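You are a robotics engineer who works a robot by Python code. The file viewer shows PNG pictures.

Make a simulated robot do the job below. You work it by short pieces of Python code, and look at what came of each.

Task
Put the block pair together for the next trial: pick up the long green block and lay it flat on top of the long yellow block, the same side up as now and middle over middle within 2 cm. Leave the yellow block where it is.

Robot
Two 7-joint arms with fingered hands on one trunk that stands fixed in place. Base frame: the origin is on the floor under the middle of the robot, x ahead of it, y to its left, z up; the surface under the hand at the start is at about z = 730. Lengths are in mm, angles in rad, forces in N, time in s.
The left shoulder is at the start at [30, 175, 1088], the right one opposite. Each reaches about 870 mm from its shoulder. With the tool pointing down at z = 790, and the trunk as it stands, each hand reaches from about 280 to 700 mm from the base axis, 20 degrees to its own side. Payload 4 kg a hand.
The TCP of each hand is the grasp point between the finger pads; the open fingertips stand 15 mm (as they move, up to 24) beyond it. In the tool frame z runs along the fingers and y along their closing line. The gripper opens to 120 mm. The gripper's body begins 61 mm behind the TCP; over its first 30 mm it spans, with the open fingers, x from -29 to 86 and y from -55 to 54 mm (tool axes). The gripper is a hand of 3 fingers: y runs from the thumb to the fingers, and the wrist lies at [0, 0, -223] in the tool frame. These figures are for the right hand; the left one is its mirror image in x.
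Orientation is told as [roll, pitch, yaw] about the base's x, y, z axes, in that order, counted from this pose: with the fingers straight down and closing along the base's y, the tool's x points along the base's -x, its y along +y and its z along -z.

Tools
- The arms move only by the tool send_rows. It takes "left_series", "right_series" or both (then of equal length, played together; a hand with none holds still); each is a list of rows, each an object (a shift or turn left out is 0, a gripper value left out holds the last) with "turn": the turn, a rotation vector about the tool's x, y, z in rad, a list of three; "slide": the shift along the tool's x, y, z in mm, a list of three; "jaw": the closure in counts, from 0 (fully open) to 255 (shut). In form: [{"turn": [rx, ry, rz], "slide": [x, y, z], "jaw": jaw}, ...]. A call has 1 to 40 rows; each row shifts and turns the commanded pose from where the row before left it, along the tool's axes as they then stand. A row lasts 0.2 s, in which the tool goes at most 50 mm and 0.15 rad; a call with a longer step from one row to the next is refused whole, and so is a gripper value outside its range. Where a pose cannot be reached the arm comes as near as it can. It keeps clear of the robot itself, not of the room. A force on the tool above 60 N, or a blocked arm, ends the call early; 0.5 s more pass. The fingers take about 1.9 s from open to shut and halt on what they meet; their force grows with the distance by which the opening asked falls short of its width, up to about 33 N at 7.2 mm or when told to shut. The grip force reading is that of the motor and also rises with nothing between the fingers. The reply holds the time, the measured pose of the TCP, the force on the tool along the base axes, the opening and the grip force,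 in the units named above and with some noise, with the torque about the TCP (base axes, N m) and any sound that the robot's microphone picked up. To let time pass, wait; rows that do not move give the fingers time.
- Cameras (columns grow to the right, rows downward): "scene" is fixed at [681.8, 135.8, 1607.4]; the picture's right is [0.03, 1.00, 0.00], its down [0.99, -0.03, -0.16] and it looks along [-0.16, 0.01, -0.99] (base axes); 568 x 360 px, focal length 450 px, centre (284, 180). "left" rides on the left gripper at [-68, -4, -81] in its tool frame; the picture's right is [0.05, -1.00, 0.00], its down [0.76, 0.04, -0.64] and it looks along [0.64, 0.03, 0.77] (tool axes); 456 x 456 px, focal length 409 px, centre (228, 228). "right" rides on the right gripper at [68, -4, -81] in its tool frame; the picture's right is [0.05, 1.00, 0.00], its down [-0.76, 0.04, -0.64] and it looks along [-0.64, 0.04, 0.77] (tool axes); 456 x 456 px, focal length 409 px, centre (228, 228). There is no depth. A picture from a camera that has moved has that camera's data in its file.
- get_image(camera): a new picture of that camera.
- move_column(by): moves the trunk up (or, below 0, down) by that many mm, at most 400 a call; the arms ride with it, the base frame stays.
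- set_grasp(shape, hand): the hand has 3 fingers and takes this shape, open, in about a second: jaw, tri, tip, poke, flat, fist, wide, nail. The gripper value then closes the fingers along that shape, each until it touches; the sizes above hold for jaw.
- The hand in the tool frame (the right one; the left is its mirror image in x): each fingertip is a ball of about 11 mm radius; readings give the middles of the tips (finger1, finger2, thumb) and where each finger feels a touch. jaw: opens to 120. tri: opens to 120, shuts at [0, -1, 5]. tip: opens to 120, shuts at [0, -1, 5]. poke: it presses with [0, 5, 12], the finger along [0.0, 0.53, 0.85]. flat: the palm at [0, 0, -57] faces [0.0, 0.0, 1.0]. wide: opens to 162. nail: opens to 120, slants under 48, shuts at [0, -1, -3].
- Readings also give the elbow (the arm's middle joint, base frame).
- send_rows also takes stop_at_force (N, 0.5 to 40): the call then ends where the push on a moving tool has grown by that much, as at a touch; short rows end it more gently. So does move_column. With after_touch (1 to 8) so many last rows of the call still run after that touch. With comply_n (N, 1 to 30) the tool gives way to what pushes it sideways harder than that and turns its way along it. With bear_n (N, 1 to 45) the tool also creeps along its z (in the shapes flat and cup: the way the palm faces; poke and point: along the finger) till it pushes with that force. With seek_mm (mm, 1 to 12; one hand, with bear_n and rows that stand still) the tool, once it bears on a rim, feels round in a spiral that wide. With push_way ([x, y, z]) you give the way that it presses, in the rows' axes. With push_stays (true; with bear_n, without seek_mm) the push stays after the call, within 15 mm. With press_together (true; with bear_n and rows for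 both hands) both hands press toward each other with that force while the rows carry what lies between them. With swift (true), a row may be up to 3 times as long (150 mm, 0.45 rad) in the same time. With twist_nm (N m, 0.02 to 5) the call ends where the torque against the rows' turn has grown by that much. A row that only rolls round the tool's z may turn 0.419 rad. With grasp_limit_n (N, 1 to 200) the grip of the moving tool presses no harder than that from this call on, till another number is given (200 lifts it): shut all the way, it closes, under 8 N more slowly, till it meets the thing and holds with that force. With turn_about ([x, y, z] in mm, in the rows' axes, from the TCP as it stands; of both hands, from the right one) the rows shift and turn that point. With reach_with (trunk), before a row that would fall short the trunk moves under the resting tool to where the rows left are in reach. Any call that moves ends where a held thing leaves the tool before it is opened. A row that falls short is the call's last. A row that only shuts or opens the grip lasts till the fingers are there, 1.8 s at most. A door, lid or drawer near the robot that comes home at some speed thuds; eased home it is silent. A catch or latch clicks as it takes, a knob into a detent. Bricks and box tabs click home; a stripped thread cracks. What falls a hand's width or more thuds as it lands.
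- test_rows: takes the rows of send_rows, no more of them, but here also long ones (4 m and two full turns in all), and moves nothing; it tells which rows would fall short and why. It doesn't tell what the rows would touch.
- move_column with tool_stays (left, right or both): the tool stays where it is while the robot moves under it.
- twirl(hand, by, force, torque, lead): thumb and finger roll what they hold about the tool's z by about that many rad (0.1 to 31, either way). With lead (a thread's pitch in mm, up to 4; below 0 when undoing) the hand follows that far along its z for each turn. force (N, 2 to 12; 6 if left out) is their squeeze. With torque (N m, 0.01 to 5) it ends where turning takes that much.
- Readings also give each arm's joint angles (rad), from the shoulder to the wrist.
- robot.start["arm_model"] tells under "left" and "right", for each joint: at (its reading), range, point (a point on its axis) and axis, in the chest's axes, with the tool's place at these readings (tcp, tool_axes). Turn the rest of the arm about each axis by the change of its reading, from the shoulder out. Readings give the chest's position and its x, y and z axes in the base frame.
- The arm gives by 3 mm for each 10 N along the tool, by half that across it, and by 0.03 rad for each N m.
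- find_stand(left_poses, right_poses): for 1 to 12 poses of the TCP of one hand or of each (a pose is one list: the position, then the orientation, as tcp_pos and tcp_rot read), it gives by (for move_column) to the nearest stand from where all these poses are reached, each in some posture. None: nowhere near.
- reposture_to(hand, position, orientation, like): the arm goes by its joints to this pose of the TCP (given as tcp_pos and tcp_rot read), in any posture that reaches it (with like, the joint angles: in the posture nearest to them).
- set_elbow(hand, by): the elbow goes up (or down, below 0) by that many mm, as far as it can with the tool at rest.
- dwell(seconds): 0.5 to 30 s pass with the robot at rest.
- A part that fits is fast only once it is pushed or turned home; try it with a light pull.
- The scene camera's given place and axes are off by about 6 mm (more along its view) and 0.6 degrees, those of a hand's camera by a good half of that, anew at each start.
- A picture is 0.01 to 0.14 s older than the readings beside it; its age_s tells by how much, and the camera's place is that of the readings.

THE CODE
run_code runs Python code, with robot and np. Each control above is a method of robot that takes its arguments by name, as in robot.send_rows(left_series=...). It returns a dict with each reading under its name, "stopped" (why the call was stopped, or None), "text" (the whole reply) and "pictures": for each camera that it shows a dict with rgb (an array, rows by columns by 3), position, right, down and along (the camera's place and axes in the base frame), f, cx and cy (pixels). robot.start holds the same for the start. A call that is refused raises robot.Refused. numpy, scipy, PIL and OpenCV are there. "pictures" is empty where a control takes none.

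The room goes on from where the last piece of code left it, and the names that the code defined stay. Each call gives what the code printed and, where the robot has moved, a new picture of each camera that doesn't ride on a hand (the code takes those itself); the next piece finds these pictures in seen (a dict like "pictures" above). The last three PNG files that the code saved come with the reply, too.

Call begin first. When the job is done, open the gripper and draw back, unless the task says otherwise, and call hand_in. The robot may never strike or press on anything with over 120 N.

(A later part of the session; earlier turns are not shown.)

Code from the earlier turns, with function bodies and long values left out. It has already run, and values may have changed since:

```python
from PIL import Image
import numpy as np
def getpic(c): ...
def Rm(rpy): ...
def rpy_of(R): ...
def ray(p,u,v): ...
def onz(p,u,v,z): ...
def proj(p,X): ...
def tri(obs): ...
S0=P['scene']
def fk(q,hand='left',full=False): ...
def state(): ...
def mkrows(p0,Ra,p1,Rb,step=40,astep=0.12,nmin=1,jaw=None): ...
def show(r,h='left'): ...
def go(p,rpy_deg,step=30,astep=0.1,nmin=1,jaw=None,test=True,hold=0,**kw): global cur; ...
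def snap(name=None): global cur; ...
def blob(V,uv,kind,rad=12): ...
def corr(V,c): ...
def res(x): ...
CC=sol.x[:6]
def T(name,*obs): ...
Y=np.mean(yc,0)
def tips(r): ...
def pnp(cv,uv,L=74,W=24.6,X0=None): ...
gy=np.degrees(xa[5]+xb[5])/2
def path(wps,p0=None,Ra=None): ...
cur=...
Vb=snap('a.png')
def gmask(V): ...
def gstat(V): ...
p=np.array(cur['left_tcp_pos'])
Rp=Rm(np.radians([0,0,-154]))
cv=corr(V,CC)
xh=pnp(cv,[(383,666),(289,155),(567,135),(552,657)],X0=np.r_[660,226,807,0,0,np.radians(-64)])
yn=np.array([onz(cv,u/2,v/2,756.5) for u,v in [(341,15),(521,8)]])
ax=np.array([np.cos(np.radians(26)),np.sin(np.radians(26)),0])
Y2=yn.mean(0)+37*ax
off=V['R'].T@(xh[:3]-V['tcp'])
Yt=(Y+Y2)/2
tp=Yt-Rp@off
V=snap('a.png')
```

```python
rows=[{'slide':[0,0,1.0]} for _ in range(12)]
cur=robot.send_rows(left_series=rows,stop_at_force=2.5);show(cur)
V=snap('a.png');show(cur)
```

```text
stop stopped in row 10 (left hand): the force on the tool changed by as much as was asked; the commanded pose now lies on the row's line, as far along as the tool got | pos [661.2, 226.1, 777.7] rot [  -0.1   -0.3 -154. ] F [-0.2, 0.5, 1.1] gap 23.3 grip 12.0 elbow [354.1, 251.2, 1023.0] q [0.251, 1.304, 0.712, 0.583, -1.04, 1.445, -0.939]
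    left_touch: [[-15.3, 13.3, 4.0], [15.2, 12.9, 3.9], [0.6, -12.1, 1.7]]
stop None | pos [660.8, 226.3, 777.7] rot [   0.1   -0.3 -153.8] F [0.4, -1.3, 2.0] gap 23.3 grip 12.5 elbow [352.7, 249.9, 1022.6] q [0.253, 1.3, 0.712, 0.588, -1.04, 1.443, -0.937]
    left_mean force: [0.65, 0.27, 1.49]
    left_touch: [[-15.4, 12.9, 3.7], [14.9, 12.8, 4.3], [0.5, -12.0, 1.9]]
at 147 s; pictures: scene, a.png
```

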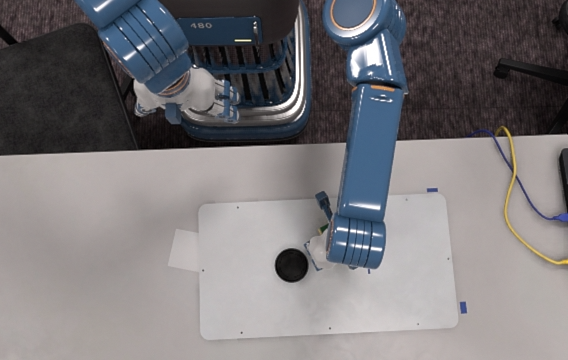

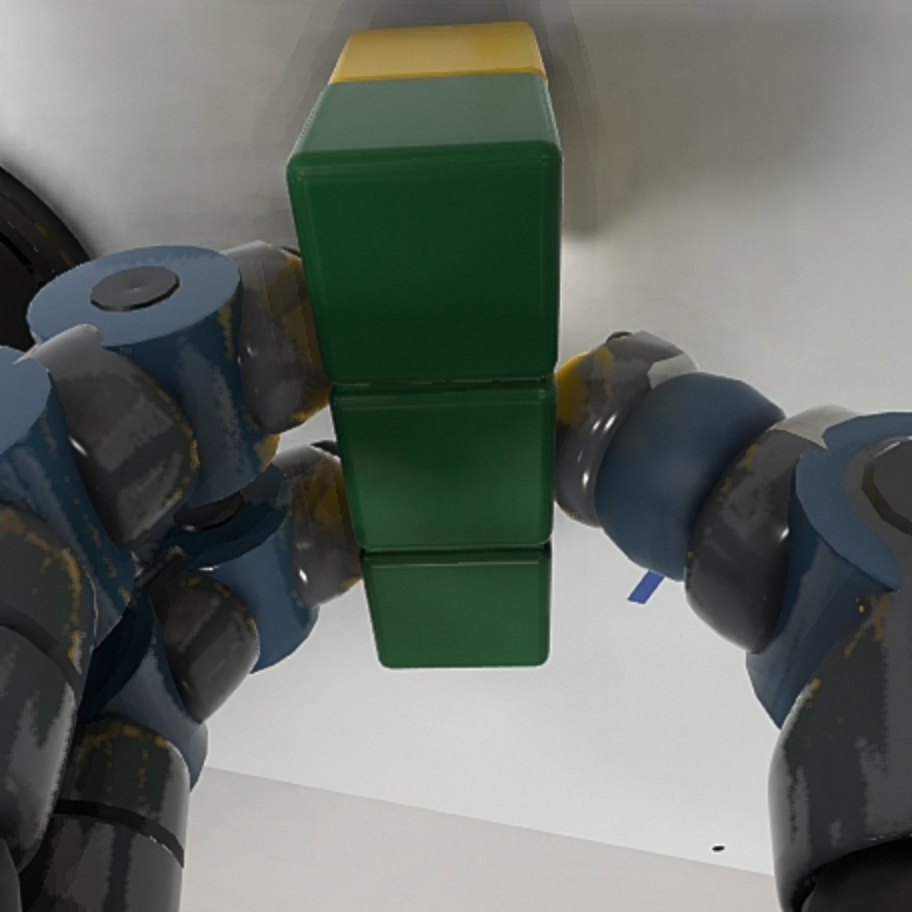

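```python
cur=robot.send_rows(left_series=[{'jaw':210},{'jaw':200},{'jaw':190},{'jaw':178},{'jaw':160},{'jaw':130},{'jaw':100},{},{}]);show(cur)
V=snap('a.png');show(cur)
if 'left_touch' not in cur['text']:
    p=np.array(cur['left_tcp_pos'])
    go(p+[-4,0,70],Rp,step=8,hold=2)
    V=snap('b.png')
```

```text
stop None | pos [660.8, 226.4, 777.2] rot [  -0.1   -0.5 -153.8] F [0.0, -0.9, -0.5] gap 72.3 grip 0.1 elbow [354.7, 252.5, 1022.7] q [0.253, 1.302, 0.712, 0.588, -1.04, 1.443, -0.937]
    left_mean force: [0.17, 0.12, 0.28]
stop None | pos [660.8, 226.4, 777.2] rot [  -0.1   -0.5 -153.8] F [0.3, -0.4, -0.3] gap 72.3 grip 0.1 elbow [354.7, 252.5, 1022.7] q [0.253, 1.302, 0.712, 0.588, -1.04, 1.443, -0.937]
    left_mean force: [0.0, 0.05, -0.22]
stop None | pos [656.7, 227.5, 847.4] rot [  -0.1    0.4 -154. ] F [-1.1, -0.3, -0.8] gap 72.3 grip 0.0 elbow [346.6, 250.6, 1061.2] q [0.216, 1.19, 0.709, 0.595, -1.004, 1.538, -0.937]
    left_mean force: [-0.38, 0.48, 0.21]
at 154 s; pictures: scene, a.png, b.png
```

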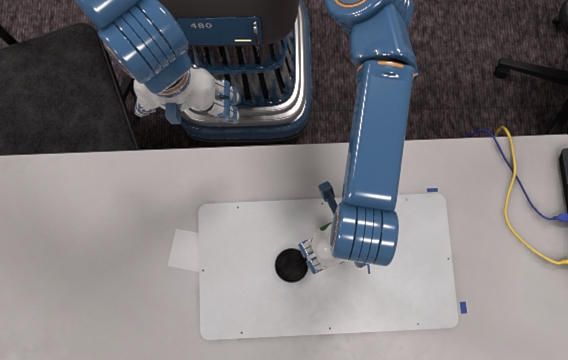

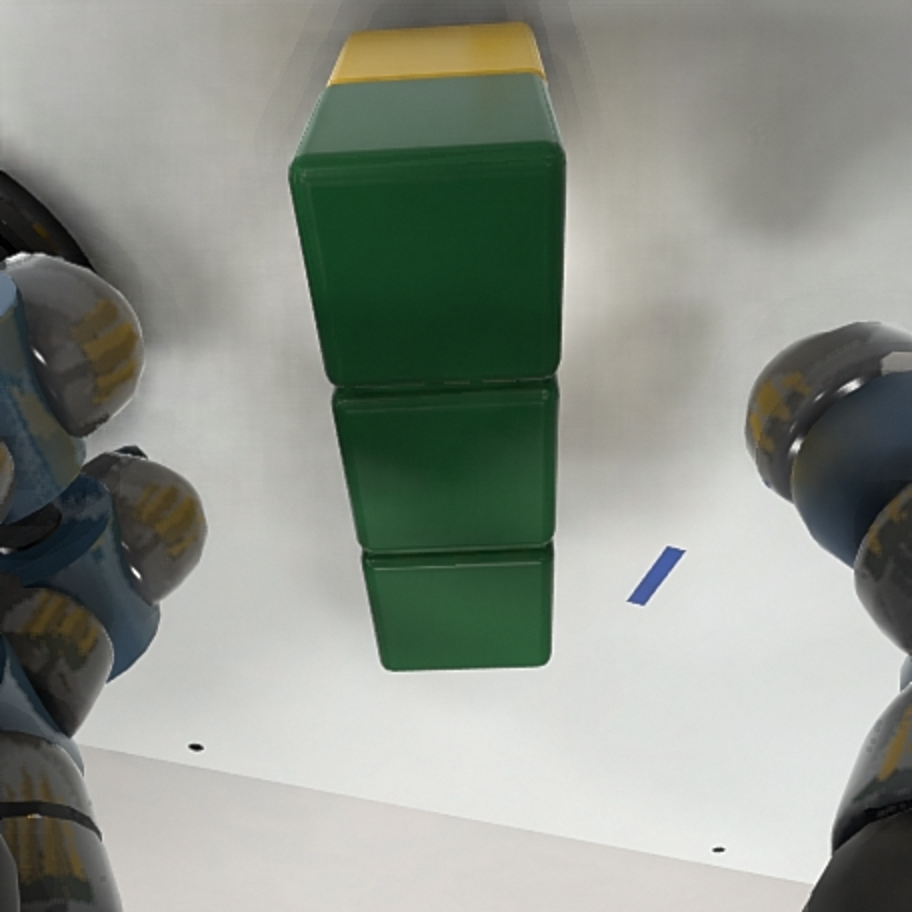

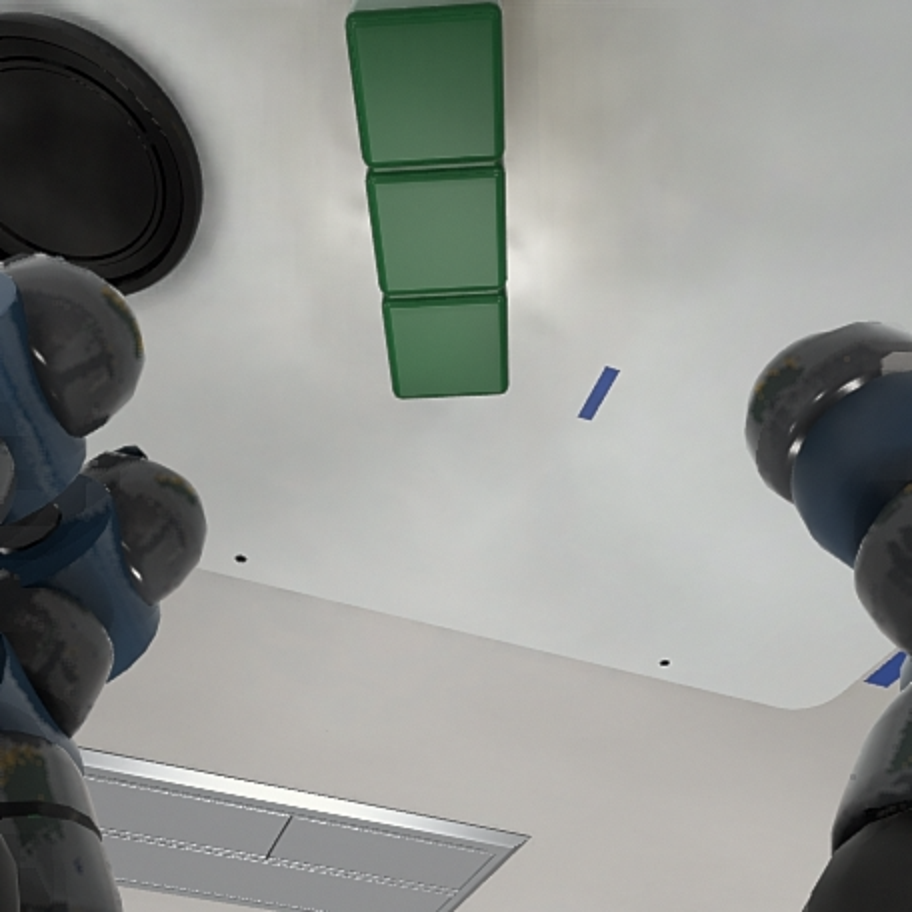

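```python
go([510,300,880],[0,0,-185],step=20,astep=0.08,hold=2,jaw=0)
V=snap('a.png')
go([440,320,960],[0,0,-90],step=20,astep=0.1,hold=2)
cur=robot.dwell(seconds=2);show(cur)
S1=getpic('scene')
A=np.hstack([np.array(Image.fromarray(S['rgb']).crop((260,200,400,330)).resize((700,650),Image.BICUBIC)) for S in (S0,S1)])
Image.fromarray(A).save('cmp.png')
im=S0['rgb'].astype(int);my=(im[...,0]>170)&(im[...,2]<90)&(im[...,1]>120);my[:, 420:]=False;my[:200]=False
ys,xs=np.nonzero(my);print('yellow at start',onz(S0,xs.mean()+.5,ys.mean()+.5,757))
m=gmask(S1);m[:200]=False;ys,xs=np.nonzero(m);print('green now',onz(S1,xs.mean()+.5,ys.mean()+.5,781))
```

```text
stop None | pos [510.7, 299.4, 879.2] rot [  0.1   0.  174.9] F [-0.3, 0.4, 0.7] gap 119.4 grip 0.0 elbow [217.1, 385.4, 1162.9] q [0.747, 0.698, 0.909, 1.539, -0.925, 1.304, -1.278]
    left_mean force: [-0.69, 0.37, 0.24]
stop None | pos [440.3, 320.4, 961.0] rot [  0.1  -0.1 -89.9] F [0.0, -0.2, -0.1] gap 119.5 grip 0.1 elbow [135.5, 342.7, 1251.0] q [0.754, 0.307, 0.733, 1.693, -0.585, 1.257, 0.15]
    left_mean force: [-0.38, -0.34, 0.29]
stop None | pos [440.1, 320.4, 961.1] rot [  0.1  -0.1 -90. ] F [0.4, 0.3, -0.2] gap 119.4 grip 0.1 elbow [137.7, 347.1, 1250.9] q [0.754, 0.307, 0.733, 1.693, -0.585, 1.257, 0.148]
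    left_mean force: [0.15, -0.03, 0.0]
yellow at start [670.  228.8 757. ]
green now [669.5 229.2 781. ]
at 163 s; pictures: scene, a.png, cmp.png
```

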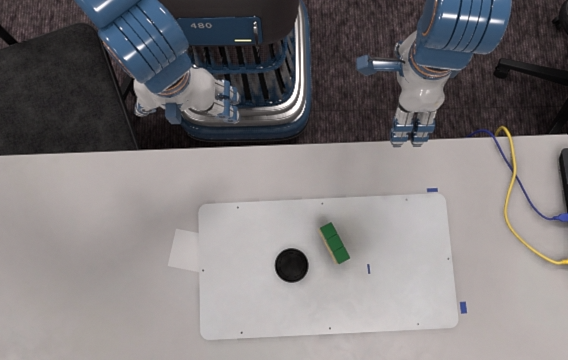

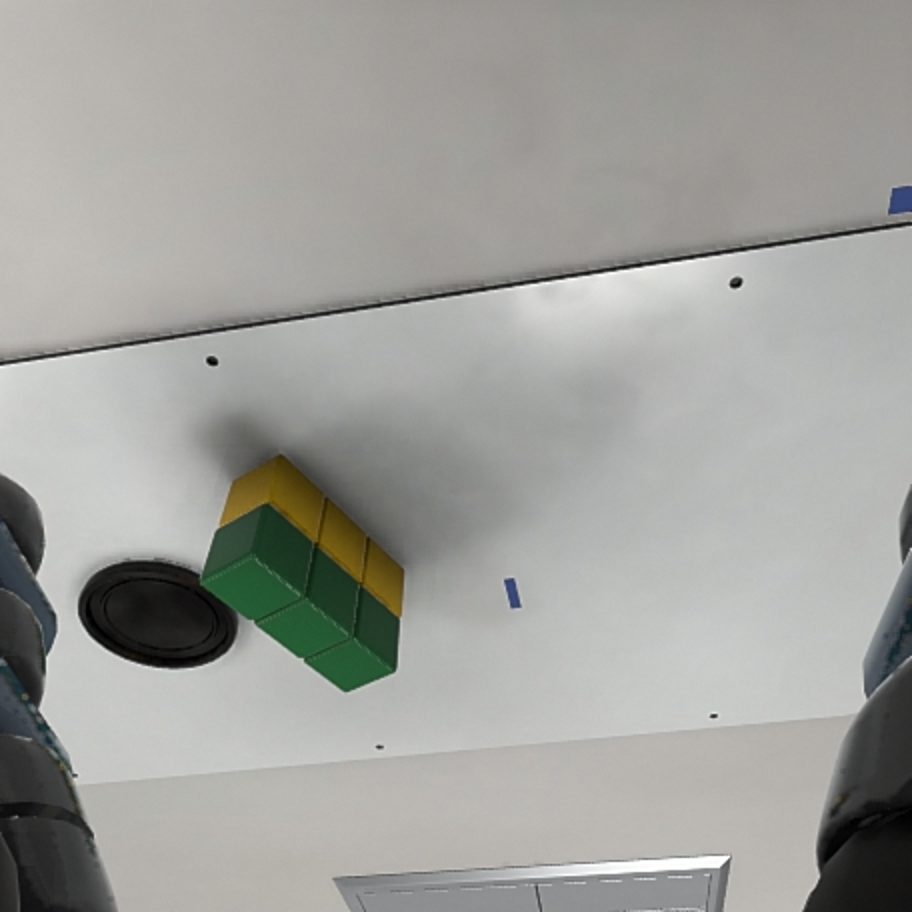

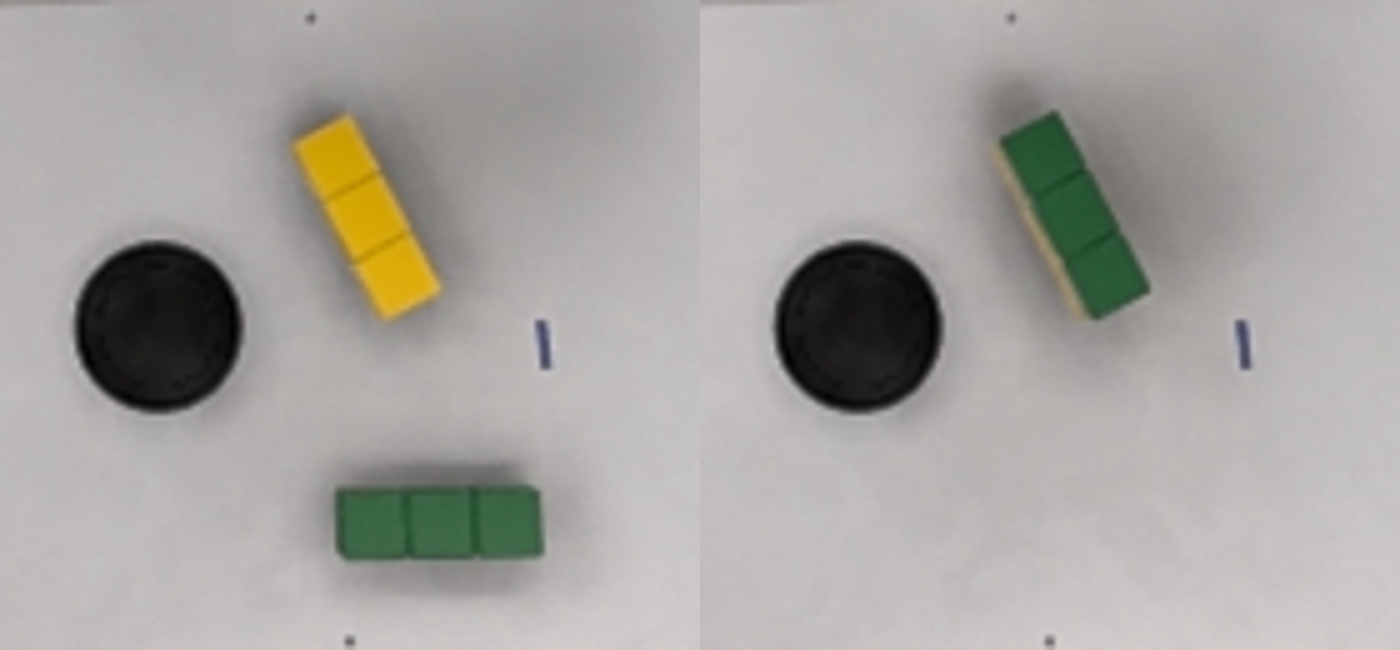

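Request:
hand_in()

```text
Handed in.
```

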